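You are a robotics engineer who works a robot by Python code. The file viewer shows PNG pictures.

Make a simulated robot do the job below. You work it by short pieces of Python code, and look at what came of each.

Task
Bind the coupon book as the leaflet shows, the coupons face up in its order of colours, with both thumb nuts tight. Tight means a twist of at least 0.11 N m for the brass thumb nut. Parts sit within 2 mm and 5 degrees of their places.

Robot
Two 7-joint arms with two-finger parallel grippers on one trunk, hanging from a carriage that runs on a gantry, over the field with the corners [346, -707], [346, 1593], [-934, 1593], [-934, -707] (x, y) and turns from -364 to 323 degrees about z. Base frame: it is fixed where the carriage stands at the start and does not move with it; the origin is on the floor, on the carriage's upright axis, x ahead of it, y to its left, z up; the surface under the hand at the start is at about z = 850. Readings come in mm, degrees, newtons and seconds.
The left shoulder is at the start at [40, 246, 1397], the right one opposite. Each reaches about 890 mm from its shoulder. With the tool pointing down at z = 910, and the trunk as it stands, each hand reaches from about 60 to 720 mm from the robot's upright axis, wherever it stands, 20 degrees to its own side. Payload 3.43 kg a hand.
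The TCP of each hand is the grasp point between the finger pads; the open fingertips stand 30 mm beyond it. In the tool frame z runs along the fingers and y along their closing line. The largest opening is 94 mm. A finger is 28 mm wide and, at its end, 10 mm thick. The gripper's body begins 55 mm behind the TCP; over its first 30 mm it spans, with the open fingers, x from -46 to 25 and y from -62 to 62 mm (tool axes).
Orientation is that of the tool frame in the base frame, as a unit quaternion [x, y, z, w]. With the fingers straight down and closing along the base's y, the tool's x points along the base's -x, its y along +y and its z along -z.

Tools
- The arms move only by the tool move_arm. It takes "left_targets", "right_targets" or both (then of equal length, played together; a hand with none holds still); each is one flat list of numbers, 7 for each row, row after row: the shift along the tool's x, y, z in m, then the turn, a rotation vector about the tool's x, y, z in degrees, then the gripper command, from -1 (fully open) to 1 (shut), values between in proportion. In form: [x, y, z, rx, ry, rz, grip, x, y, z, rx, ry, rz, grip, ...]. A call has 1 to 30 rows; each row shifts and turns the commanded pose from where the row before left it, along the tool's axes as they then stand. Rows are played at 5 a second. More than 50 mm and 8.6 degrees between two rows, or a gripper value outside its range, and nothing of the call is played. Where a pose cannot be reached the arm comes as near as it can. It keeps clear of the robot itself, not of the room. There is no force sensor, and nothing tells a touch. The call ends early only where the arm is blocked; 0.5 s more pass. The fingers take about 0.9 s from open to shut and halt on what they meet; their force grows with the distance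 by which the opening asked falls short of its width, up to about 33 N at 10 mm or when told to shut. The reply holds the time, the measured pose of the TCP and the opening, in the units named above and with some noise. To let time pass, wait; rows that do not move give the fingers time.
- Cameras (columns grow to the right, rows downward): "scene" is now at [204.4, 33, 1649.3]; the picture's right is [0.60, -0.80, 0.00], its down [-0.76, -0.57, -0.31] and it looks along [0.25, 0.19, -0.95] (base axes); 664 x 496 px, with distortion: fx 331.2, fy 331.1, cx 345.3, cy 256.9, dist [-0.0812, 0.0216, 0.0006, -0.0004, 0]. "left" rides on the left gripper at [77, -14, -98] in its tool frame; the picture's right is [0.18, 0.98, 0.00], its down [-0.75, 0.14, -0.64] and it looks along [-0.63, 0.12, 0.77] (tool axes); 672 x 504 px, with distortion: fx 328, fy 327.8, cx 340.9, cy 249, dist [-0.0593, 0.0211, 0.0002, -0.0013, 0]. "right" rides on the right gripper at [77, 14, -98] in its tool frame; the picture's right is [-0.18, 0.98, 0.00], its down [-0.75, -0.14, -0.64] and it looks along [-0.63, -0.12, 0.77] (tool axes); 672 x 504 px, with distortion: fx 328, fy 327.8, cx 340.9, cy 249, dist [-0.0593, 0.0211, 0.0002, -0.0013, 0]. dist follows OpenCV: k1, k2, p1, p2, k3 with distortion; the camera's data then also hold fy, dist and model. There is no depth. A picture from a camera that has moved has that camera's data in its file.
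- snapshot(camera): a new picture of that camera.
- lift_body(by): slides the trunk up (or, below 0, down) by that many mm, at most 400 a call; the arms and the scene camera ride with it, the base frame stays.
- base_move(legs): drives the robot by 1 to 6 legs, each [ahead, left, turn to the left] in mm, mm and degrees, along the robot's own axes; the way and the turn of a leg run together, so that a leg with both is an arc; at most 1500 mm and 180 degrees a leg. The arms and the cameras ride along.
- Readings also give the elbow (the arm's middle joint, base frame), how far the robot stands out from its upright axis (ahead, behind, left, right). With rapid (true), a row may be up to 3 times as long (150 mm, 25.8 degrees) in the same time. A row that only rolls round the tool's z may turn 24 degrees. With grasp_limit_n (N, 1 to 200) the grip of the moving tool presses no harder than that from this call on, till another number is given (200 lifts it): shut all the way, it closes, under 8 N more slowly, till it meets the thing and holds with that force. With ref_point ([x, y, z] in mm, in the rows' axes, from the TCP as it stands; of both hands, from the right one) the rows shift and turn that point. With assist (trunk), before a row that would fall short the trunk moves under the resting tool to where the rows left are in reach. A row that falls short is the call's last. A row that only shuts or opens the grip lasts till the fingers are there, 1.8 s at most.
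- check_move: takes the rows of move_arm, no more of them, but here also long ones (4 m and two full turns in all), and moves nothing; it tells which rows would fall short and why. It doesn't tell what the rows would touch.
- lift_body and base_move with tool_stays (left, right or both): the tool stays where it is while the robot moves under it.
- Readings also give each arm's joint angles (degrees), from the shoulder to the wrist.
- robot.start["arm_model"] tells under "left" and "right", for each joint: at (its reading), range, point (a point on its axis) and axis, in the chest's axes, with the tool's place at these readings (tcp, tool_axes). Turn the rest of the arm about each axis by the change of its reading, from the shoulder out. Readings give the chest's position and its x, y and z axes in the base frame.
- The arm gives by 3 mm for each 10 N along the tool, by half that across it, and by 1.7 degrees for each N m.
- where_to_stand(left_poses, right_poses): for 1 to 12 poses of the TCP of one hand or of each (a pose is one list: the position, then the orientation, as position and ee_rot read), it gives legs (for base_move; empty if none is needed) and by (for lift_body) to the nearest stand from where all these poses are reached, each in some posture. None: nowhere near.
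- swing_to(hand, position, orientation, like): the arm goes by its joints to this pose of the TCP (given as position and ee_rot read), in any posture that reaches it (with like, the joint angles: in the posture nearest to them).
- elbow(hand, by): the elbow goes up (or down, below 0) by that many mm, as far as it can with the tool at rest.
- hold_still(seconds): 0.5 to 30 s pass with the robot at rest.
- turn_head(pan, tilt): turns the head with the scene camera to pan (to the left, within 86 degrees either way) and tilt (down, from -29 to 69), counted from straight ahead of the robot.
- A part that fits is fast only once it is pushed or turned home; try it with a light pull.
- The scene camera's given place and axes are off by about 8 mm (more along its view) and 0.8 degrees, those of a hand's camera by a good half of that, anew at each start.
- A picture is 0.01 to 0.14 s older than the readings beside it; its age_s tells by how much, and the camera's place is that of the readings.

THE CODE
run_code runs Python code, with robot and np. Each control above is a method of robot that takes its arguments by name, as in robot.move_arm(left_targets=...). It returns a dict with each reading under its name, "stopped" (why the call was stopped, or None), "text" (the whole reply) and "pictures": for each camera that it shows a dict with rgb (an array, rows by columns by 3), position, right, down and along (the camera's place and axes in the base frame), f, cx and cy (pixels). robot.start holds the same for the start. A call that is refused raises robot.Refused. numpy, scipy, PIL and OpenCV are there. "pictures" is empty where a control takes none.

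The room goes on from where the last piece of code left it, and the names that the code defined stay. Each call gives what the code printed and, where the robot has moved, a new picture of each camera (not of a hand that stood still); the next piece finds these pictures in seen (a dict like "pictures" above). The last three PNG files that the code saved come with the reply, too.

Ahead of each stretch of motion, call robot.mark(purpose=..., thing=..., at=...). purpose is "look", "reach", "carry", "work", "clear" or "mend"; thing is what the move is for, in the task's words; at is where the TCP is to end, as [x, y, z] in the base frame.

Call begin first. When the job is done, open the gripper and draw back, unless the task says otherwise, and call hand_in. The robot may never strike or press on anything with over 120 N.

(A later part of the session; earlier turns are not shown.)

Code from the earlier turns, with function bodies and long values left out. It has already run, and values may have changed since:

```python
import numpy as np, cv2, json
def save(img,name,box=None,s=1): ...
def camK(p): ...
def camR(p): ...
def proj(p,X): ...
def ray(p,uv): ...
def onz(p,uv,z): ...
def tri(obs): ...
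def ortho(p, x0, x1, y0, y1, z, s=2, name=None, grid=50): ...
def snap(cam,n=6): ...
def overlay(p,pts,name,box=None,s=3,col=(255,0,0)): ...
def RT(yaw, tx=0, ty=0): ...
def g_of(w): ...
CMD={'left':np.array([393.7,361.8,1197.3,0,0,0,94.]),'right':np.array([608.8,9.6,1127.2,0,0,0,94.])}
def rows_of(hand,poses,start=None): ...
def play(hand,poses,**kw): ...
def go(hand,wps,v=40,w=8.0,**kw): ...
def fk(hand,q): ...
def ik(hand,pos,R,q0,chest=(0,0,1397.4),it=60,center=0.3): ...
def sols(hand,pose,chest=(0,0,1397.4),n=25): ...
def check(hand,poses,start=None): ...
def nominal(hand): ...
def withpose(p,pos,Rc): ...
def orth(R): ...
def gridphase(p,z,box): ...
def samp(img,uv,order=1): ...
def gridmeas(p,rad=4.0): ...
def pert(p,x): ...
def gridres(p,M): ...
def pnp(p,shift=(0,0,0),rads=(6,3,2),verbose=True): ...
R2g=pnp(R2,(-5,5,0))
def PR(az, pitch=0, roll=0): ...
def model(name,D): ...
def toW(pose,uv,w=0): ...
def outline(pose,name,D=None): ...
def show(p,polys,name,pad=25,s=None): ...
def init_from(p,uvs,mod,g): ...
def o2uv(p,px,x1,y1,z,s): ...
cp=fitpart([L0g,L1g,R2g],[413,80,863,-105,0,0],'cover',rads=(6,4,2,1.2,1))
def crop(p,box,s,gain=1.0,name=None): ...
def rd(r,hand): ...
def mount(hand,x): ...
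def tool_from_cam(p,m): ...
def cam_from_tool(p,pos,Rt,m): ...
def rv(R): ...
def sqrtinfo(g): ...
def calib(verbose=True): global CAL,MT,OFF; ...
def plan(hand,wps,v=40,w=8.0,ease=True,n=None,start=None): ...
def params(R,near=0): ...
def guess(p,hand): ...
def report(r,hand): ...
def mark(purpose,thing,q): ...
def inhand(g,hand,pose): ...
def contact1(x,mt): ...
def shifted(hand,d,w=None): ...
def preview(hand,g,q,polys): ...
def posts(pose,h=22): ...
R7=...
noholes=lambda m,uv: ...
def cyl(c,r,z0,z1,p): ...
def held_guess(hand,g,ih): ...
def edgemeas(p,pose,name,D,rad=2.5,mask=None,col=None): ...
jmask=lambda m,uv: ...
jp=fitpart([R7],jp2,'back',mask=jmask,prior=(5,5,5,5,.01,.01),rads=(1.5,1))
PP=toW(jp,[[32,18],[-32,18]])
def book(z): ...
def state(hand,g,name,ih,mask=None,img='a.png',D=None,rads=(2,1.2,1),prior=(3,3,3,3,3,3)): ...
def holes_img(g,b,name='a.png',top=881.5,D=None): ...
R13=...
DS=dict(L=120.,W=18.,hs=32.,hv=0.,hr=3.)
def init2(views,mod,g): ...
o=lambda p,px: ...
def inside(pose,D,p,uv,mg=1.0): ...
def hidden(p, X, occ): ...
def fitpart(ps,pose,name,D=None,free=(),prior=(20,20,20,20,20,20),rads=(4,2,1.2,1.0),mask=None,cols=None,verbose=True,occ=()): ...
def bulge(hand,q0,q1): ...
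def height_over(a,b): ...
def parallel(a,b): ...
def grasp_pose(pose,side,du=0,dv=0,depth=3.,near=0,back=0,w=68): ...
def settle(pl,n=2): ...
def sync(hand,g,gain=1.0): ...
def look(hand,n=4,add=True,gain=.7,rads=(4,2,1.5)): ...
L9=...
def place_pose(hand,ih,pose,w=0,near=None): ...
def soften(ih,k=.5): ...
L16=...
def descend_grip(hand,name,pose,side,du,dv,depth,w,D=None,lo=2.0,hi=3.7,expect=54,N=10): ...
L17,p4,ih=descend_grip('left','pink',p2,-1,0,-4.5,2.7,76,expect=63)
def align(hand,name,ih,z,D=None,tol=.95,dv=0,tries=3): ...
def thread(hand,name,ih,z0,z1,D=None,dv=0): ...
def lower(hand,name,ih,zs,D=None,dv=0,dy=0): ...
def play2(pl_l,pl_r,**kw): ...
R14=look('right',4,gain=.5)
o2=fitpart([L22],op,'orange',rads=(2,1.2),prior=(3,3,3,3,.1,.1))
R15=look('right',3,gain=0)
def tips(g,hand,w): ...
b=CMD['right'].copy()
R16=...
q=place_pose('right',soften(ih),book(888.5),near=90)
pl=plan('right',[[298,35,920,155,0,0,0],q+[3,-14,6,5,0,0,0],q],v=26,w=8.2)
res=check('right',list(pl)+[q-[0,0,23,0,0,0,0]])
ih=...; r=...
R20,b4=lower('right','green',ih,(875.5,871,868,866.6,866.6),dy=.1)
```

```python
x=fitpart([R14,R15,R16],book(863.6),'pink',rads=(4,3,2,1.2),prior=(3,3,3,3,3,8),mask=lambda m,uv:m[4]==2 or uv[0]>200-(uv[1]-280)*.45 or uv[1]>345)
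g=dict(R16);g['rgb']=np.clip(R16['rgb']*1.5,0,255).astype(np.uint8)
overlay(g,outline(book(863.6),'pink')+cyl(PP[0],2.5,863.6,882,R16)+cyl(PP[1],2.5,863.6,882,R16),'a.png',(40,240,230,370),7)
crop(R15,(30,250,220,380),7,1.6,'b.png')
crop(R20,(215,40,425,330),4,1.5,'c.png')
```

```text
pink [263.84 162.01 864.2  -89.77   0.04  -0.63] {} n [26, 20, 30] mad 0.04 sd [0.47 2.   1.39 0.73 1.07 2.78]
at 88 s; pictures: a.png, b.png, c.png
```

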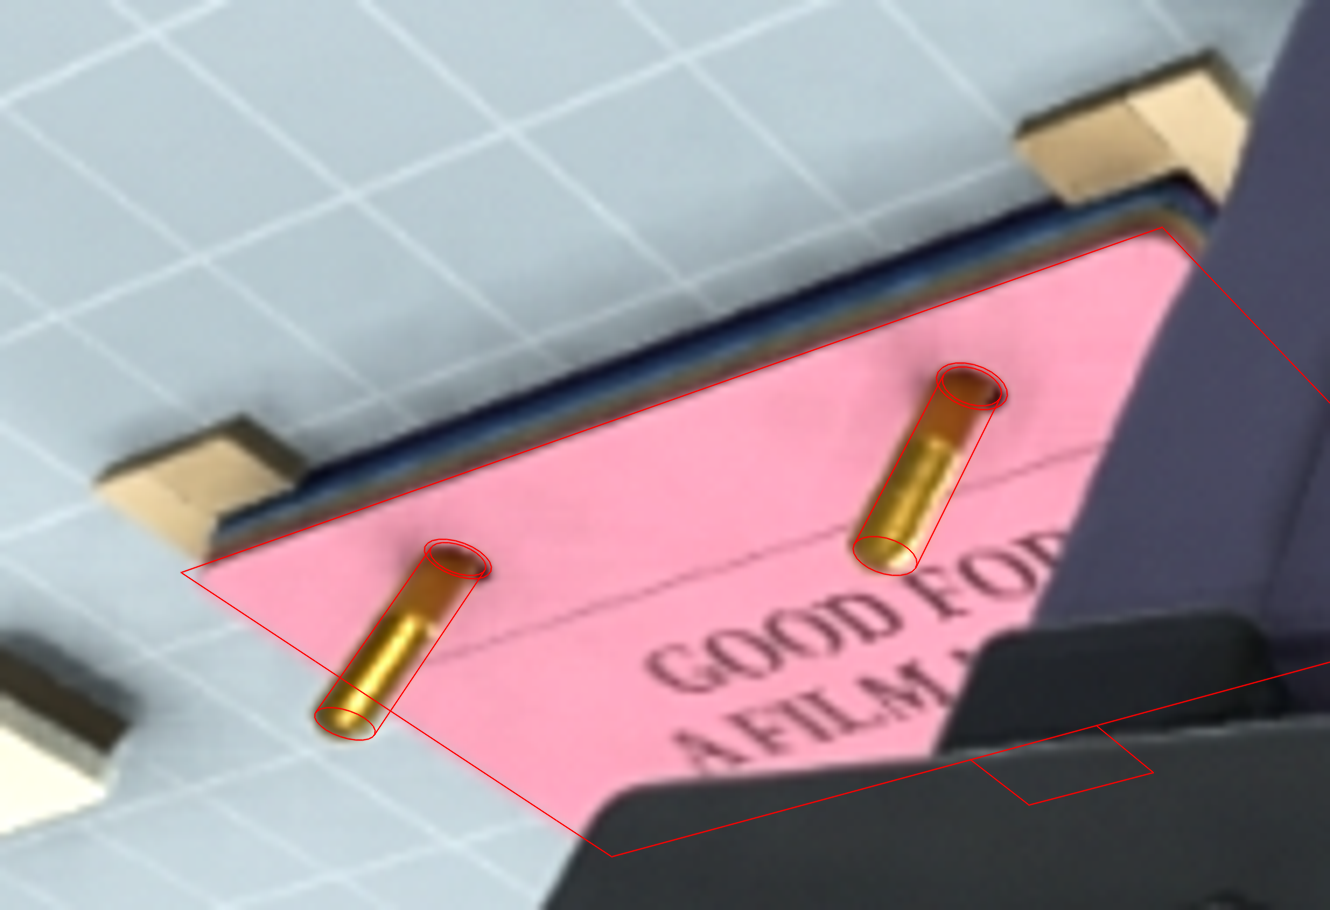

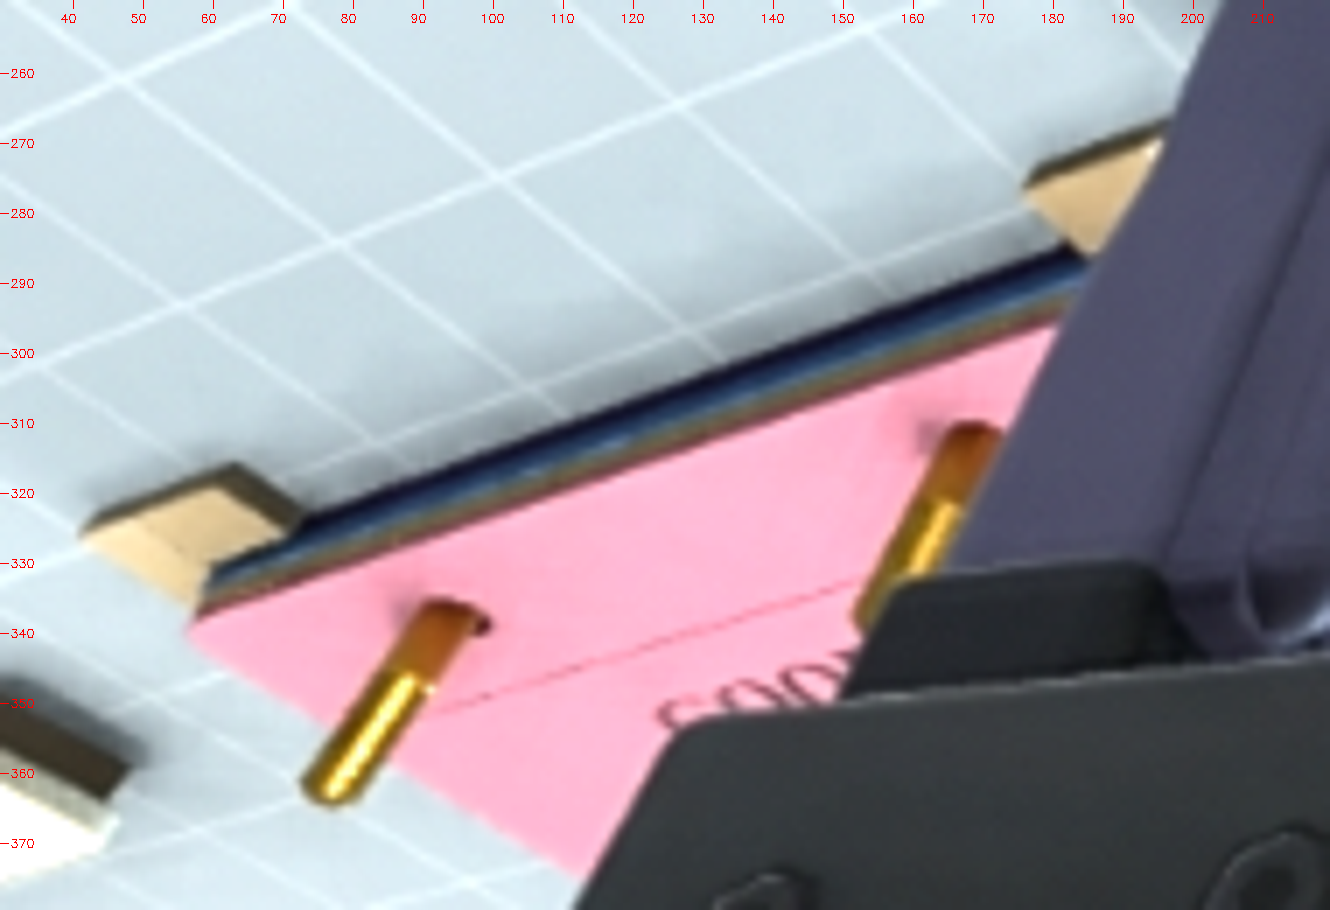

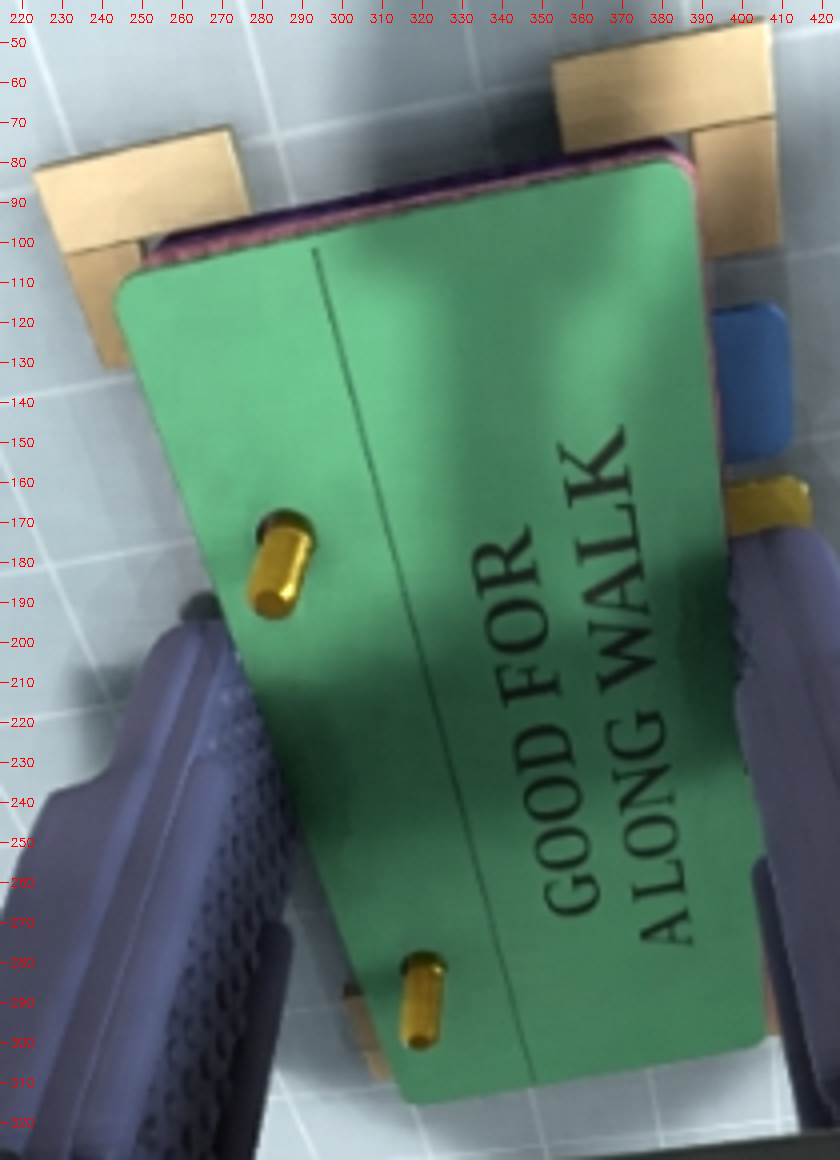

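```python
mark('clear','green coupon',CMD['right']+[0,0,35,0,0,0,0])
a=CMD['right']+[-.5,0,.3,0,0,0,0];b=a.copy();b[6]=68
r=play('right',[a,b,b+[0,0,8,0,0,0,0],b+[0,0,22,0,0,0,0],b+[0,0,32,0,0,0,0]])
R21=look('right',3,gain=.5)
x=fitpart([R21],book(865.8),'green',mask=noholes,rads=(3,2,1.2))
show(R21,outline(x,'green')+cyl(PP[0],2.5,866,882,R21)+cyl(PP[1],2.5,866,882,R21),'a.png')
```

```text
right t 90.0 stopped None pos [263.22 155.91 926.53] err [-0.6  1.1 -0.1] rerr [-0.43  0.18  0.02] grip 68.0 J [-0.3, 0.2, -42.1, 96.2, -1.5, -96.4, -46.2] elbow [1.3, -91.5, 1117.3] chest z 1453.2
n 100 93 rms 0.084 dpos [-0.11  0.09 -0.79] drot [-0.02  0.01  0.04] sd [0.05 0.09 0.08 0.02 0.02 0.01]
vision pose [263.04 155.75 925.44  90.2   -0.29   0.46  68.  ] minus cmd [-0.78  0.95 -1.16  0.02 -0.32  0.24]
green [263.76 162.45 865.73 -89.97   0.39   0.58] {} n [64] mad 0.09 sd [0.04 0.07 0.19 0.05 0.16 0.37]
at 90 s; pictures: scene, right, a.png
```

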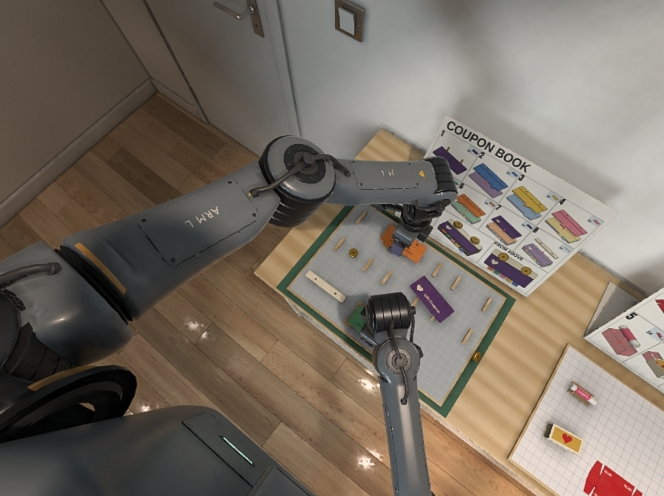

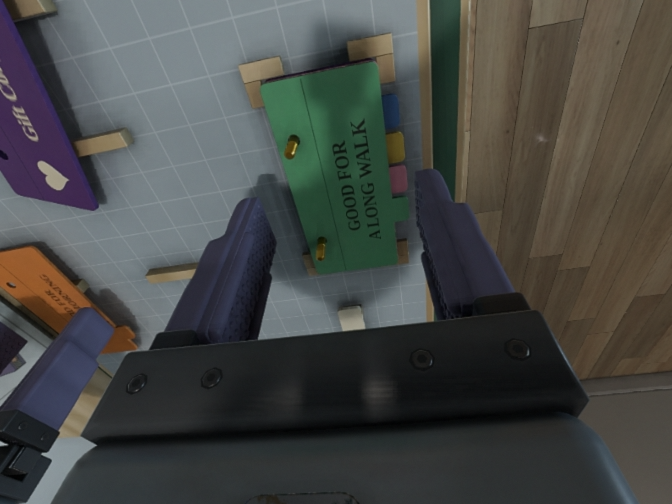

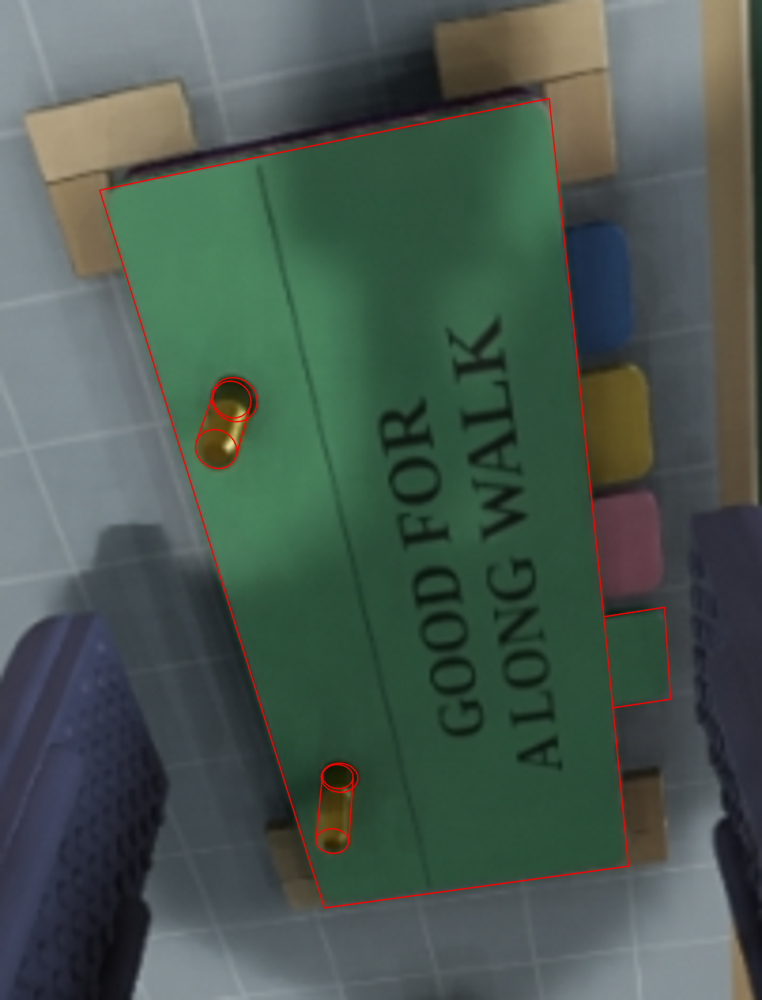

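```python
pl=plan('right',[[300,95,945,84,0,0,68],[385,-15,950,73,0,0,68]],v=38)
res=check('right',pl)
if 'every row' in res['text']:
    r=play('right',pl);R22=look('right',3,gain=.5)
    cp,dc=fitpart([R2g,R7,R13,R22],cp,'cover',rads=(2,1.2),free=('L','W'))
    mark('reach','orange coupon',grasp_pose(o2,-1,du=-4,near=-90))
    L23,o3,ih=descend_grip('left','orange',np.r_[o2[:4],0,0],-1,-4,0,2.7,70)
```

```text
every row is in reach
right t 91.8 stopped None pos [385.12 -15.59 948.93] err [ 0.1 -0.6 -1.1] rerr [-0.02 -0.16  0.09] grip 68.0 J [4.3, -1.2, -11.7, 94.4, -1.9, -98.9, -58.9] elbow [37.3, -91.4, 1116.9] chest z 1453.2
n 158 158 rms 0.047 dpos [-0.33 -0.89 -0.93] drot [ 0.14 -0.06 -0.05] sd [0.06 0.05 0.04 0.02 0.01 0.01]
vision pose [385.47 -16.27 948.22  72.87  -0.    -0.08  68.  ] minus cmd [ 0.47 -1.27 -1.78 -0.13 -0.   -0.08]
cover [ 415.83   84.36  864.5  -107.01   -2.95   -9.48] {'L': 120.12, 'W': 54.18} n [51, 75, 107, 103] mad 0.14 sd [0.02 0.04 0.05 0.03 0.05 0.1  0.1  0.04]
left t 92.9 stopped None pos [495.82 231.11 890.63] err [-1.4 -0.2 -0.6] rerr [-0.24  0.08 -0.15] grip 70.6 J [66.8, -0.7, -112.4, 34.2, -58.3, 3.5, 41.8] elbow [286.0, 352.8, 1307.4] chest z 1453.2
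n 62 59 rms 0.091 dpos [ 0.01 -0.79  0.43] drot [ 0.02  0.08 -0.01] sd [0.08 0.06 0.09 0.02 0.03 0.01]
vision pose [495.67 231.01 890.76 -88.42  -0.31  -0.03  70.  ] minus cmd [-1.51 -0.28 -0.47  0.11 -0.31 -0.03]
orange [497.25 227.3  863.93 -88.51  -0.03  -0.07] {} n [102] mad 0.11 sd [0.02 0.03 0.07 0.03 0.06 0.13]
in hand: centre [-3.74  1.34 26.85] rot [ 0.38 -0.01  0.08]
left t 94.7 stopped None pos [496.12 230.71 891.03] err [-0.3 -0.4  0. ] rerr [-0.17  0.17  0.06] grip 53.2 J [66.8, -0.9, -112.4, 33.8, -58.5, 3.6, 41.6] elbow [286.2, 351.5, 1306.3] chest z 1453.2
at 95 s; pictures: scene, right, left
```

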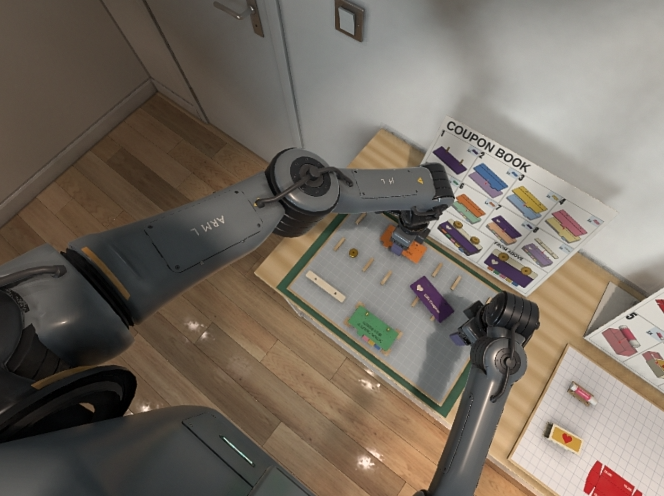

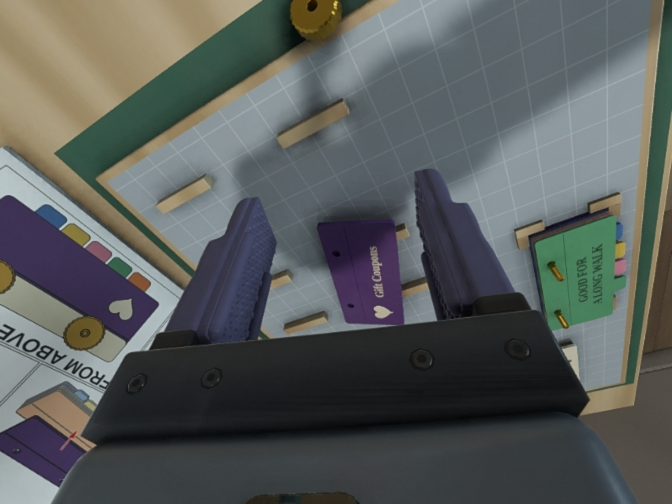

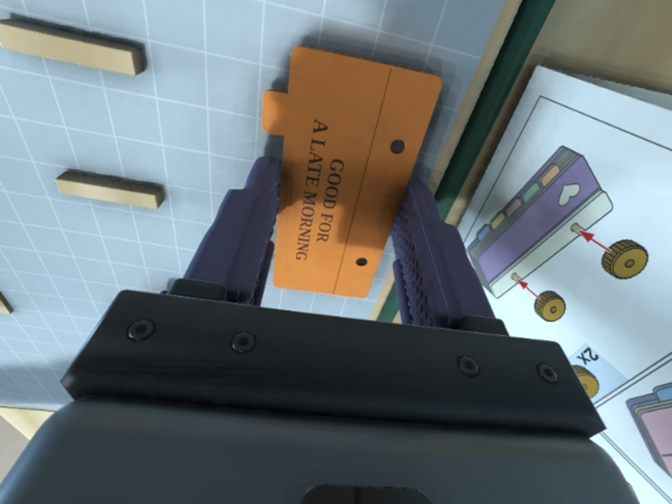

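```python
ih[0][1]=0
q=place_pose('left',soften(ih),book(889.5),near=-90);mark('carry','orange coupon',q-[0,0,21,0,0,0,0])
pl=plan('left',[shifted('left',[0,0,-16]),CMD['left']+[-40,-8,33,0,0,0,0],q+[12,3,5,0,0,0,0],q],v=32,w=8.2)
res=check('left',list(pl)+[q-[0,0,22,0,0,0,0]])
if 'every row' in res['text']:
    r=play('left',settle(pl,1));L24=look('left',3,gain=.55)
    b4,ih=state('left',L24,'orange',ih,img=None)
    ok,L25,b4,ih=align('left','orange',ih,885.4)
    if ok: L26,b4,ih2=thread('left','orange',ih,885,0)
```

```text
every row is in reach
left t 97.2 stopped None pos [266.82 164.21 917.83] err [ 2.9 -1.8  1.5] rerr [ 0.03 -0.17  0.34] grip 53.2 J [65.5, 12.1, -110.5, 93.5, -65.4, -25.4, 79.6] elbow [280.8, 428.8, 1300.7] chest z 1451.2
n 86 82 rms 0.133 dpos [ 0.84 -0.74  0.28] drot [-0.14  0.14  0.07] sd [0.06 0.08 0.1  0.02 0.02 0.01]
vision pose [266.7  163.5  917.23 -90.2    0.12  -0.18   0.  ] minus cmd [ 2.78 -2.5   0.88 -0.29  0.31 -0.19]
orange [266.65 160.42 889.94 -90.17  -0.41  -0.05] {} n [95] mad 0.16 sd [0.03 0.04 0.09 0.04 0.08 0.19]
in hand: centre [-2.99  0.02 27.3 ] rot [-0.06 -0.23 -0.03]
holes minus posts [ 2.54 -1.9   2.74 -1.9 ] z [890.15 889.69]
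left t 98.0 stopped None pos [263.82 165.31 913.03] err [-0.2  0.2  0.3] rerr [-0.03  0.42  0.15] grip 53.2 J [65.0, 11.7, -110.9, 93.0, -65.6, -25.9, 79.9] elbow [278.1, 425.8, 1297.6] chest z 1451.2
n 83 76 rms 0.071 dpos [-1.16 -0.83 -0.51] drot [-0.04  0.14  0.  ] sd [0.05 0.07 0.08 0.02 0.01 0.01]
vision pose [263.56 165.54 911.64 -90.2   -0.04   0.59   0.  ] minus cmd [-0.45  0.4  -1.07 -0.19 -0.07  0.36]
orange [263.6  162.82 884.32 -90.18   0.38  -0.02] {} n [94] mad 0.17 sd [0.03 0.04 0.09 0.04 0.07 0.19]
in hand: centre [-3.    0.03 27.29] rot [ 0.06 -0.21 -0.02]
holes minus posts [-0.52  0.5  -0.3   0.5 ] z [884.1  884.53]
left t 99.1 stopped None pos [262.32 166.71 906.93] err [-1.6  1.5  1.1] rerr [-0.54 -0.13 -0.17] grip 53.2 J [64.4, 12.2, -111.2, 92.8, -64.3, -26.8, 79.3] elbow [275.5, 427.7, 1293.2] chest z 1451.2
n 86 73 rms 0.057 dpos [ 0.27 -0.16 -0.15] drot [-0.14  0.04 -0.  ] sd [0.05 0.07 0.09 0.02 0.02 0.01]
vision pose [263.07 166.36 905.87 -89.77  -0.46   0.09   0.  ] minus cmd [-0.89  1.2   0.07  0.24 -0.43 -0.12]
orange [263.35 163.37 878.55 -89.76  -0.05   0.31] {} n [69] mad 0.11 sd [0.03 0.04 0.09 0.04 0.07 0.21]
in hand: centre [-3.04  0.05 27.32] rot [ 0.15 -0.14 -0.01]
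holes minus posts [-0.54  1.18 -0.79  1.17] z [878.67 878.61]
at 99 s; pictures: scene, left, a.png
```

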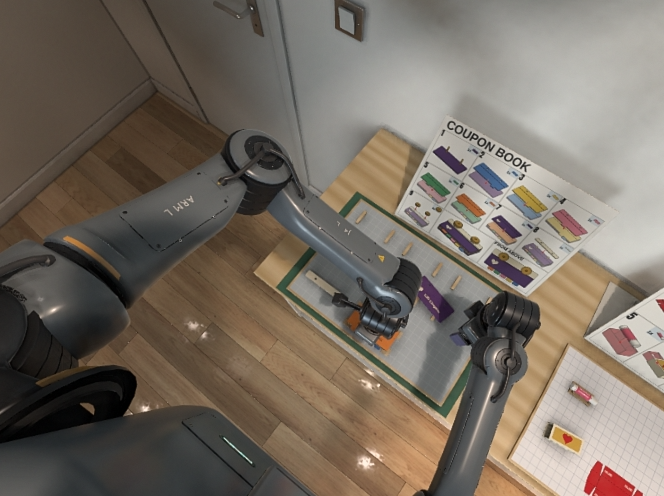

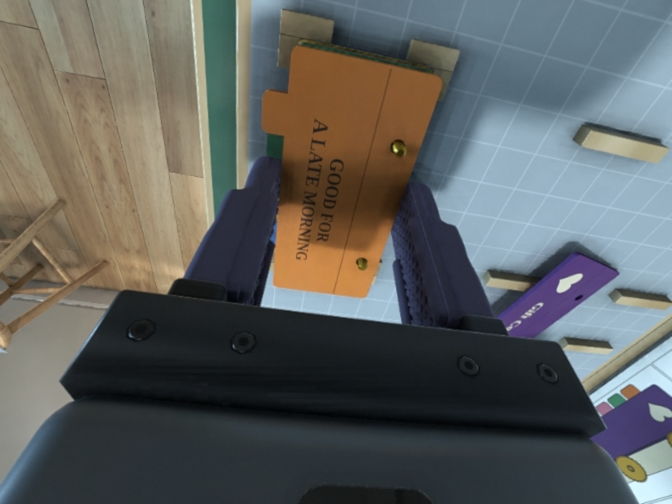

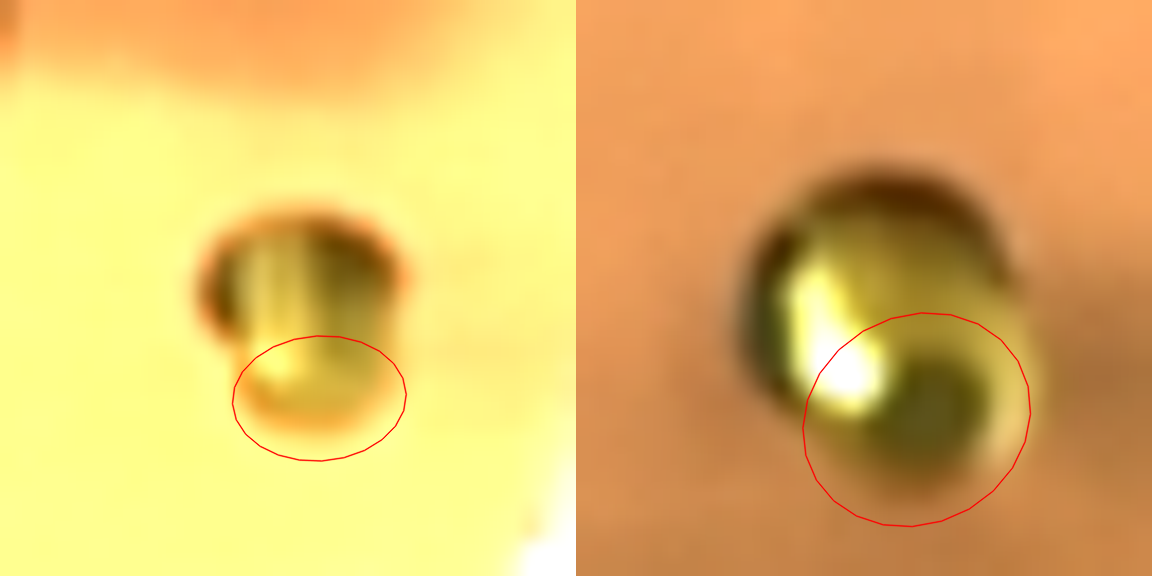

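```python
L27,b4=lower('left','orange',ih,(876,872.5,869.8,868.6,868.6),dy=0)
s5=fitpart([L16,L17,L9,L23],[276.5,322,865,-90,0,0],'strip',DS,rads=(3,2,1.2),prior=(3,3,.3,3,.1,.1),mask=lambda m,uv:uv[0]>140)
```

```text
left t 100.2 stopped None pos [263.62 166.41 898.53] err [-0.3  1.2  2.6] rerr [ 0.19  0.12 -0.17] grip 53.2 J [63.6, 11.6, -111.4, 90.8, -63.5, -26.1, 77.8] elbow [272.1, 423.5, 1293.3] chest z 1451.3
n 65 59 rms 0.051 dpos [ 0.6   0.83 -0.75] drot [-0.09  0.02  0.02] sd [0.06 0.08 0.08 0.03 0.02 0.01]
vision pose [263.97 166.05 897.65 -89.79   0.19   0.21   0.  ] minus cmd [0.   0.88 1.75 0.21 0.22 0.  ]
orange [263.77 163.1  872.28 -89.77  -0.17   3.77] {} n [70] mad 0.1 sd [0.03 0.03 0.09 0.04 0.07 0.23]
in hand: centre [-3.04 -0.12 25.35] rot [-3.95 -0.38 -0.04]
holes minus posts [-0.15  0.91 -0.4   0.9 ] z [873.56 873.37]
strip [276.18 322.31 864.79 -89.69   0.02   0.06] {} n [13, 12, 12, 0] mad 0.07 sd [0.22 0.1  0.26 0.18 0.1  0.11]
at 100 s; pictures: scene, left
```

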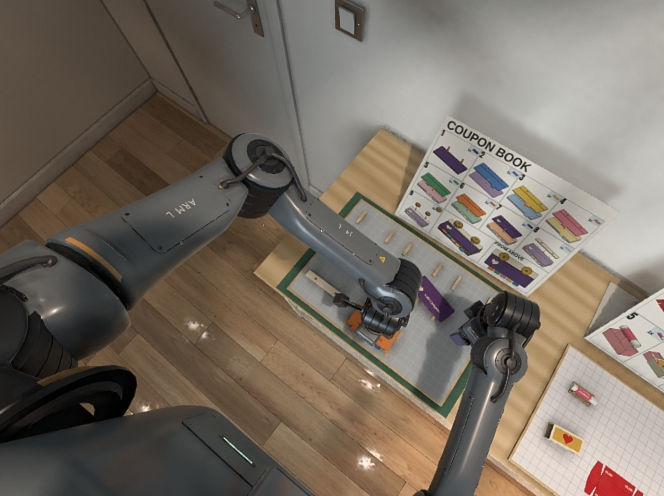

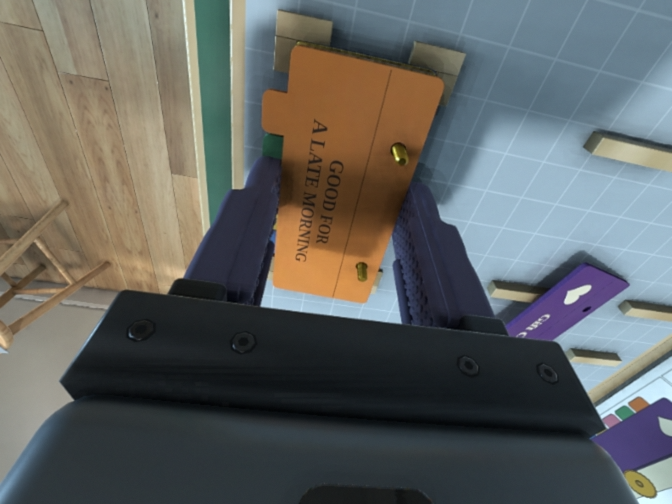

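```python
mark('clear','orange coupon',CMD['left']+[0,0,35,0,0,0,0])
a=CMD['left']+[0,-1.0,0,0,0,0,0];b=a.copy();b[6]=68
r=play('left',[a,a,b,b+[0,0,8,0,0,0,0],b+[0,0,20,0,0,0,0],b+[0,0,28,0,0,0,0]])
L28=look('left',3,gain=.5)
x=fitpart([L28],book(868.5),'orange',mask=noholes,rads=(4,3,2,1.2))
show(L28,outline(x,'orange')+cyl(PP[0],2.5,868,882,L28)+cyl(PP[1],2.5,868,882,L28),'a.png')
```

```text
left t 102.2 stopped None pos [263.82 165.61 925.93] err [-0.1  1.   1.2] rerr [ 0.08 -0.05 -0.22] grip 68.5 J [65.6, 12.6, -109.4, 94.9, -67.3, -25.7, 81.2] elbow [280.7, 429.0, 1303.6] chest z 1451.2
n 114 106 rms 0.077 dpos [-0.2  -0.57  0.09] drot [-0.13  0.04 -0.05] sd [0.05 0.07 0.06 0.02 0.01 0.01]
vision pose [264.19 165.32 924.34 -89.75   0.15   0.18  68.  ] minus cmd [ 0.23  0.71 -0.44  0.15  0.07 -0.03]
orange [264.45 162.77 867.76 -89.74  -0.16   0.31] {} n [73] mad 0.13 sd [0.04 0.04 0.14 0.05 0.11 0.28]
at 102 s; pictures: scene, left, a.png
```

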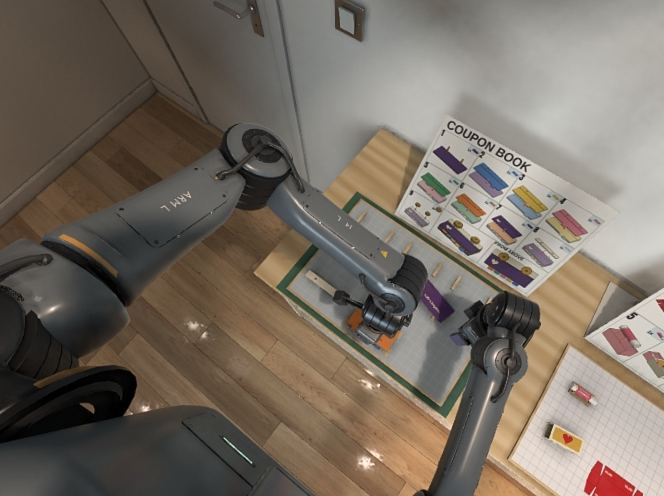

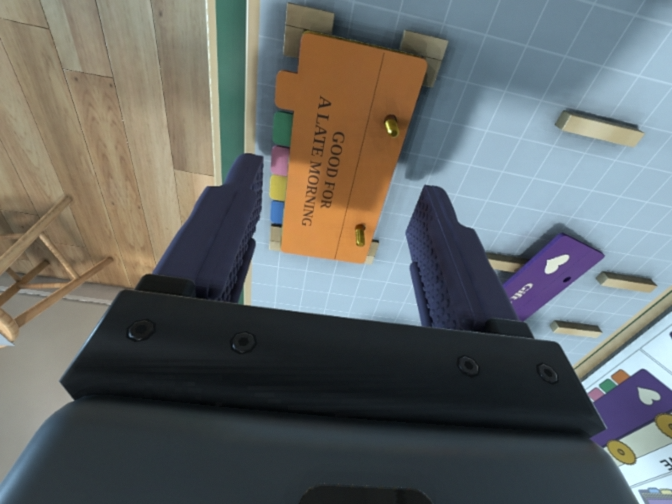

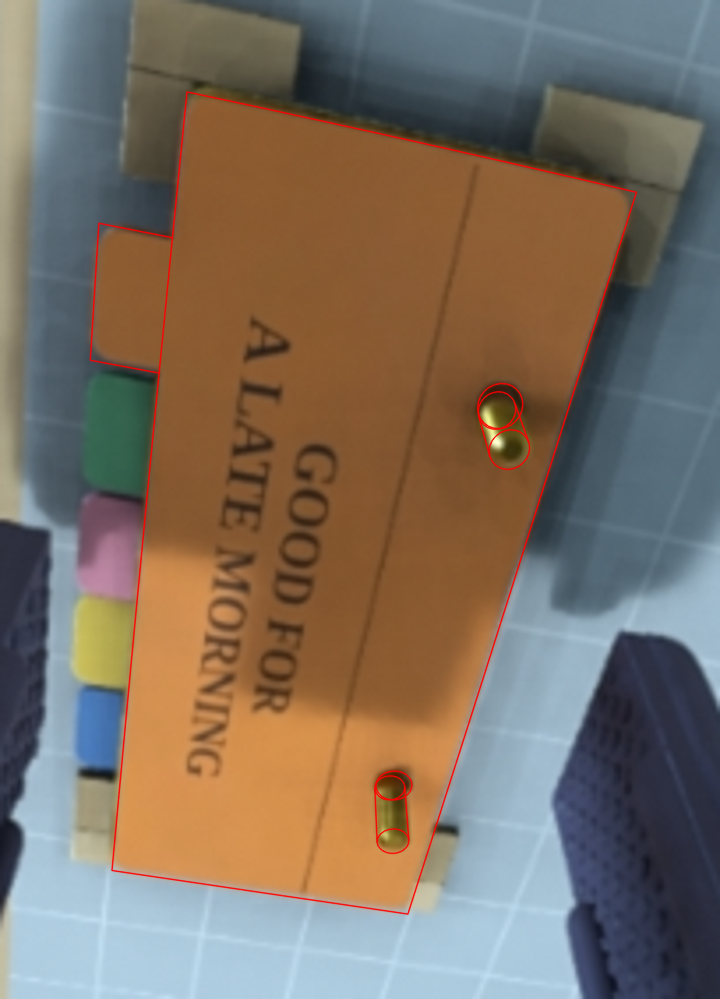

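```python
mark('reach','front cover',grasp_pose(cp,1,near=73))
gr=grasp_pose(cp,1,near=73,depth=2.7,back=10,w=63);print(gr)
pl_l=plan('left',[[268,230,935,-90,0,0,68],[276,352,925,-90,0,0,32]],v=30)
pl_r=settle(plan('right',[gr+[2,-14,22,0,0,0,0],gr],v=25),1)
print(len(pl_l),len(pl_r))
pl_l=np.vstack([pl_l]+[pl_l[-1:]]*2)
r=play2(pl_l,pl_r)
L29=look('left',3,gain=.5);R23=look('right',4,gain=.5)
c2=fitpart([R23],cp,'cover',rads=(2,1.2),prior=(3,3,3,3,3,3));inhand(R23,'right',c2);inhand(R23,'right',cp);
```

```text
[422.26  84.37 901.24  72.75  -9.48   2.96  63.  ]
8 8
every row is in reach
left t 105.3 stopped None pos [276.22 351.21 925.13] err [ 0.2 -0.8  0.1] rerr [-0.    0.16  0.49] grip 32.3 J [69.0, 42.0, -113.9, 106.6, -56.9, -25.3, 59.8] elbow [224.6, 591.5, 1342.2] chest z 1452.3
right t 105.3 stopped None pos [422.32  83.61 901.33] err [ 0.1 -0.8  0.1] rerr [0.18 0.16 0.15] grip 68.0 J [20.2, -10.1, -17.1, 63.3, 0.4, -94.9, -52.8] elbow [121.8, -38.0, 1151.7] chest z 1452.3
n 128 121 rms 0.108 dpos [-0.68 -0.85  0.6 ] drot [-0.08  0.04  0.02] sd [0.05 0.06 0.06 0.02 0.01 0.01]
vision pose [276.52 350.37 924.66 -90.39   0.11   0.18  32.  ] minus cmd [ 0.52 -1.63 -0.34 -0.39  0.11  0.18]
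n 125 125 rms 0.088 dpos [-0.5  -0.96 -0.87] drot [ 0.07 -0.12 -0.06] sd [0.05 0.03 0.02 0.01 0.02 0.  ]
vision pose [421.93  83.55 901.45  72.37  -9.34   3.18  63.  ] minus cmd [-0.34 -0.82  0.21 -0.38  0.14  0.22]
cover [ 415.76   83.89  864.91 -107.03   -2.82   -9.35] {} n [108] mad 0.13 sd [0.03 0.04 0.1  0.03 0.08 0.21]
in hand: centre [-0.5  -0.03 37.06] rot [ 0.02 -0.29 -0.4 ]
in hand: centre [-0.99 -0.03 37.45] rot [-0.12 -0.15 -0.4 ]
at 105 s; pictures: scene, right, left
```

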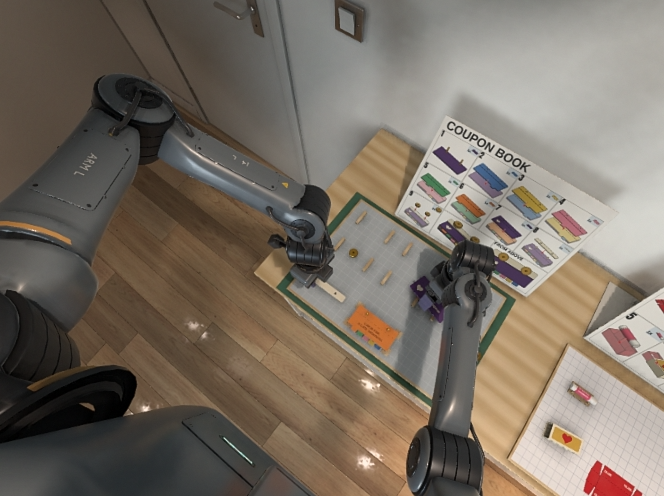

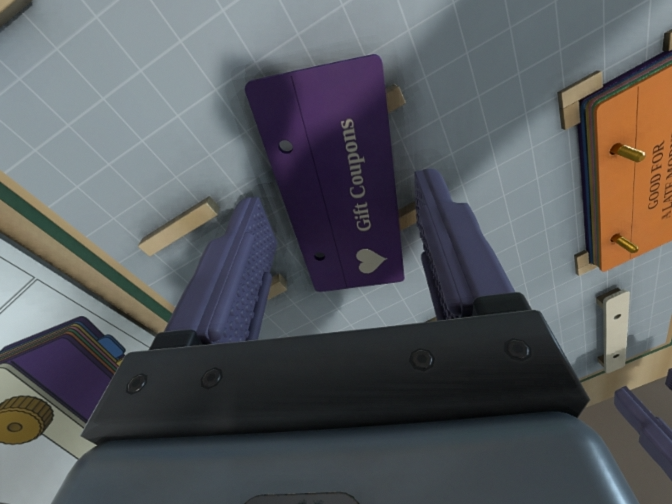

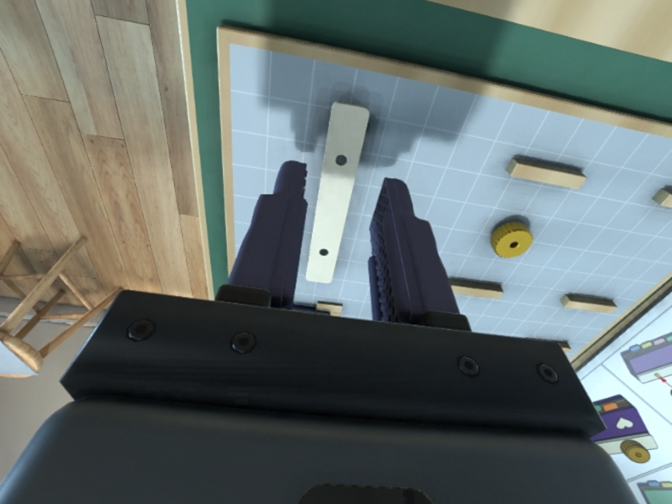

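```python
c3=np.r_[(cp[:3]+c2[:3])/2,(cp[3:]+c2[3:])/2]
R24,c4,ih=descend_grip('right','cover',c3,1,1,0,2.5,63,lo=1.8,hi=3.6)
print(tips(R24,'right',84))
```

```text
right t 106.5 stopped None pos [421.92  83.11 891.73] err [ 1.7 -0.  -0.1] rerr [-0.48  0.09 -0.1 ] grip 68.6 J [20.3, -10.3, -16.4, 61.5, 0.0, -93.6, -53.2] elbow [125.9, -36.5, 1152.6] chest z 1452.3
n 113 113 rms 0.078 dpos [-0.48 -0.37 -0.07] drot [-0.02  0.01 -0.04] sd [0.05 0.03 0.02 0.01 0.02 0.  ]
vision pose [420.21  83.4  892.08  72.88  -9.8    2.91  63.  ] minus cmd [ 0.01  0.24  0.24  0.13 -0.4   0.02]
cover [ 415.89   84.28  864.76 -107.05   -3.04   -9.43] {} n [105] mad 0.1 sd [0.02 0.04 0.07 0.03 0.06 0.12]
in hand: centre [-0.97 -0.32 27.66] rot [0.37 0.11 0.2 ]
right t 107.8 stopped None pos [421.92  83.01 891.53] err [ 1.7 -0.3 -0.4] rerr [-0.29  0.07 -0.03] grip 53.3 J [20.3, -10.3, -16.4, 61.5, 0.0, -93.5, -53.3] elbow [125.9, -36.5, 1152.6] chest z 1452.3
[854.71 856.12 869.   870.42]
at 108 s; pictures: scene, right
```

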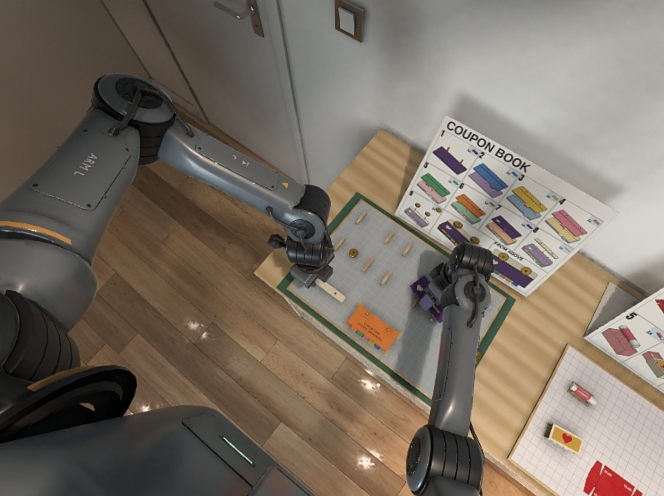

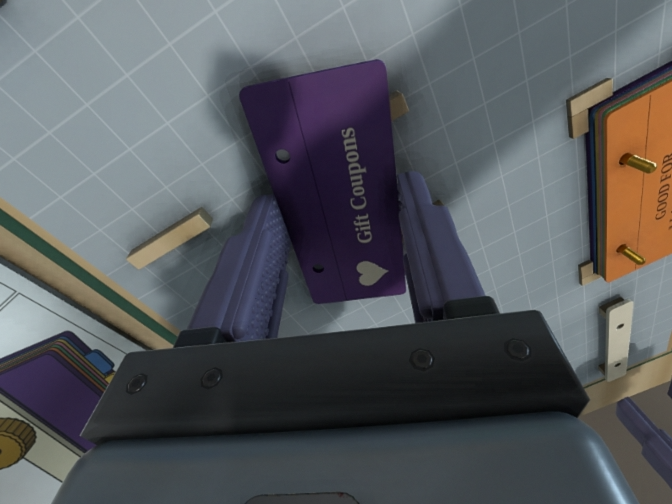

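```python
ih[0][1]=0
q=place_pose('right',soften(ih),book(890.5),near=90);mark('carry','front cover',q-[0,0,20,0,0,0,0])
pl=plan('right',[shifted('right',[0,0,-16]),[385,105,924,78,-4,1,0],q+[12,-5,5,0,0,0,0],q],v=30,w=8.2)
res=check('right',list(pl)+[q-[0,0,22,0,0,0,0]])
if 'every row' in res['text']:
    r=play('right',settle(pl,1));R25=look('right',3,gain=.55)
    b4,ih=state('right',R25,'cover',ih,img='b.png')
    ok,R26,b4,ih=align('right','cover',ih,886.4,tol=.8)
    if ok: R27,b4,ih2=thread('right','cover',ih,886,0)
```

```text
every row is in reach
right t 110.0 stopped None pos [265.12 160.81 915.93] err [ 1.  -0.4 -2.2] rerr [ 0.27  0.03 -0.11] grip 53.3 J [0.0, -0.2, -42.1, 94.2, -2.7, -94.2, -45.2] elbow [5.5, -84.9, 1117.0] chest z 1452.3
n 111 102 rms 0.072 dpos [ 0.6  -1.47  0.13] drot [ 0.05 -0.08 -0.05] sd [0.05 0.06 0.08 0.02 0.02 0.01]
vision pose [265.1  160.56 916.15  90.28   0.15  -0.03   0.  ] minus cmd [ 1.   -0.68 -2.01  0.07  0.34  0.08]
cover [265.24 161.6  888.59 -89.69  -0.     0.05] {} n [96] mad 0.14 sd [0.03 0.05 0.09 0.03 0.07 0.21]
in hand: centre [-1.03 -0.07 27.56] rot [-0.1   0.03 -0.03]
holes minus posts [ 1.39 -0.57  1.06 -0.57] z [888.6 888.6]
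right t 111.1 stopped None pos [264.52 161.01 913.53] err [ 0.6 -0.2 -0.4] rerr [ 0.03 -0.05  0.15] grip 53.3 J [0.0, -0.2, -42.1, 93.7, -2.5, -93.8, -44.8] elbow [5.5, -84.9, 1117.0] chest z 1452.3
n 108 101 rms 0.085 dpos [-1.39 -0.4  -0.25] drot [ 0.01 -0.07  0.04] sd [0.05 0.07 0.08 0.02 0.02 0.01]
vision pose [264.83 160.91 913.25  89.78   0.12  -0.03   0.  ] minus cmd [ 0.91 -0.31 -0.71 -0.21  0.07 -0.  ]
cover [264.95 161.96 885.67 -90.19   0.02   0.07] {} n [96] mad 0.15 sd [0.03 0.04 0.09 0.03 0.07 0.22]
in hand: centre [-1.03 -0.06 27.58] rot [-0.05  0.02 -0.03]
holes minus posts [ 0.83 -0.37  1.05 -0.37] z [885.68 885.7 ]
right t 111.6 stopped None pos [264.52 160.61 914.33] err [ 0.6 -0.6  0.5] rerr [ 0.06 -0.06  0.14] grip 53.3 J [-0.2, -0.1, -42.1, 94.1, -2.5, -93.9, -44.8] elbow [2.3, -87.7, 1114.9] chest z 1452.3
n 108 100 rms 0.074 dpos [-0.33 -0.41 -0.85] drot [ 0.06 -0.06 -0.05] sd [0.05 0.07 0.08 0.02 0.02 0.01]
vision pose [263.85 160.21 914.16  89.79   0.1   -0.04   0.  ] minus cmd [-0.09 -1.01  0.38 -0.19  0.08 -0.02]
cover [263.97 161.28 886.56 -90.18   0.04   0.03] {} n [96] mad 0.13 sd [0.03 0.04 0.09 0.03 0.07 0.21]
in hand: centre [-1.05 -0.07 27.6 ] rot [-0.07  0.   -0.03]
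holes minus posts [-0.14 -1.05  0.07 -1.05] z [886.55 886.59]
right t 112.1 stopped None pos [264.22 162.11 915.63] err [0.3 0.9 2. ] rerr [ 0.04 -0.08 -0.34] grip 53.3 J [0.0, -0.2, -42.2, 94.0, -2.7, -94.1, -45.0] elbow [6.3, -86.7, 1111.6] chest z 1452.3
n 110 101 rms 0.072 dpos [ 0.24  1.17 -0.26] drot [ 0.04 -0.05  0.01] sd [0.05 0.06 0.07 0.02 0.02 0.01]
vision pose [264.11 161.72 915.14  90.31   0.1   -0.04   0.  ] minus cmd [ 0.19  0.5   1.54  0.33  0.06 -0.03]
cover [264.24 162.8  887.52 -89.66   0.04  -0.  ] {} n [96] mad 0.15 sd [0.03 0.05 0.1  0.03 0.07 0.21]
in hand: centre [-1.06 -0.09 27.62] rot [-0.1  -0.   -0.04]
holes minus posts [0.41 0.63 0.04 0.63] z [887.5  887.54]
right t 113.4 stopped None pos [264.62 162.11 908.03] err [0.7 0.9 0.9] rerr [ 0.03 -0.08 -0.35] grip 53.3 J [0.0, -0.2, -42.4, 92.9, -2.7, -92.9, -44.9] elbow [6.3, -86.7, 1111.6] chest z 1452.3
n 96 89 rms 0.07 dpos [ 0.61 -0.5  -0.15] drot [-0.05  0.   -0.04] sd [0.05 0.07 0.08 0.02 0.02 0.01]
vision pose [263.42 161.86 907.97  90.29   0.11  -0.05   0.  ] minus cmd [-0.48  0.66  0.84  0.31  0.06 -0.05]
cover [263.55 162.93 880.42 -89.7    0.    -0.05] {} n [67] mad 0.1 sd [0.03 0.04 0.1  0.03 0.07 0.22]
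in hand: centre [-1.04 -0.09 27.54] rot [-0.16  0.05 -0.01]
holes minus posts [-0.3   0.75 -0.61  0.75] z [880.41 880.41]
at 113 s; pictures: scene, right, b.png, a.png
```

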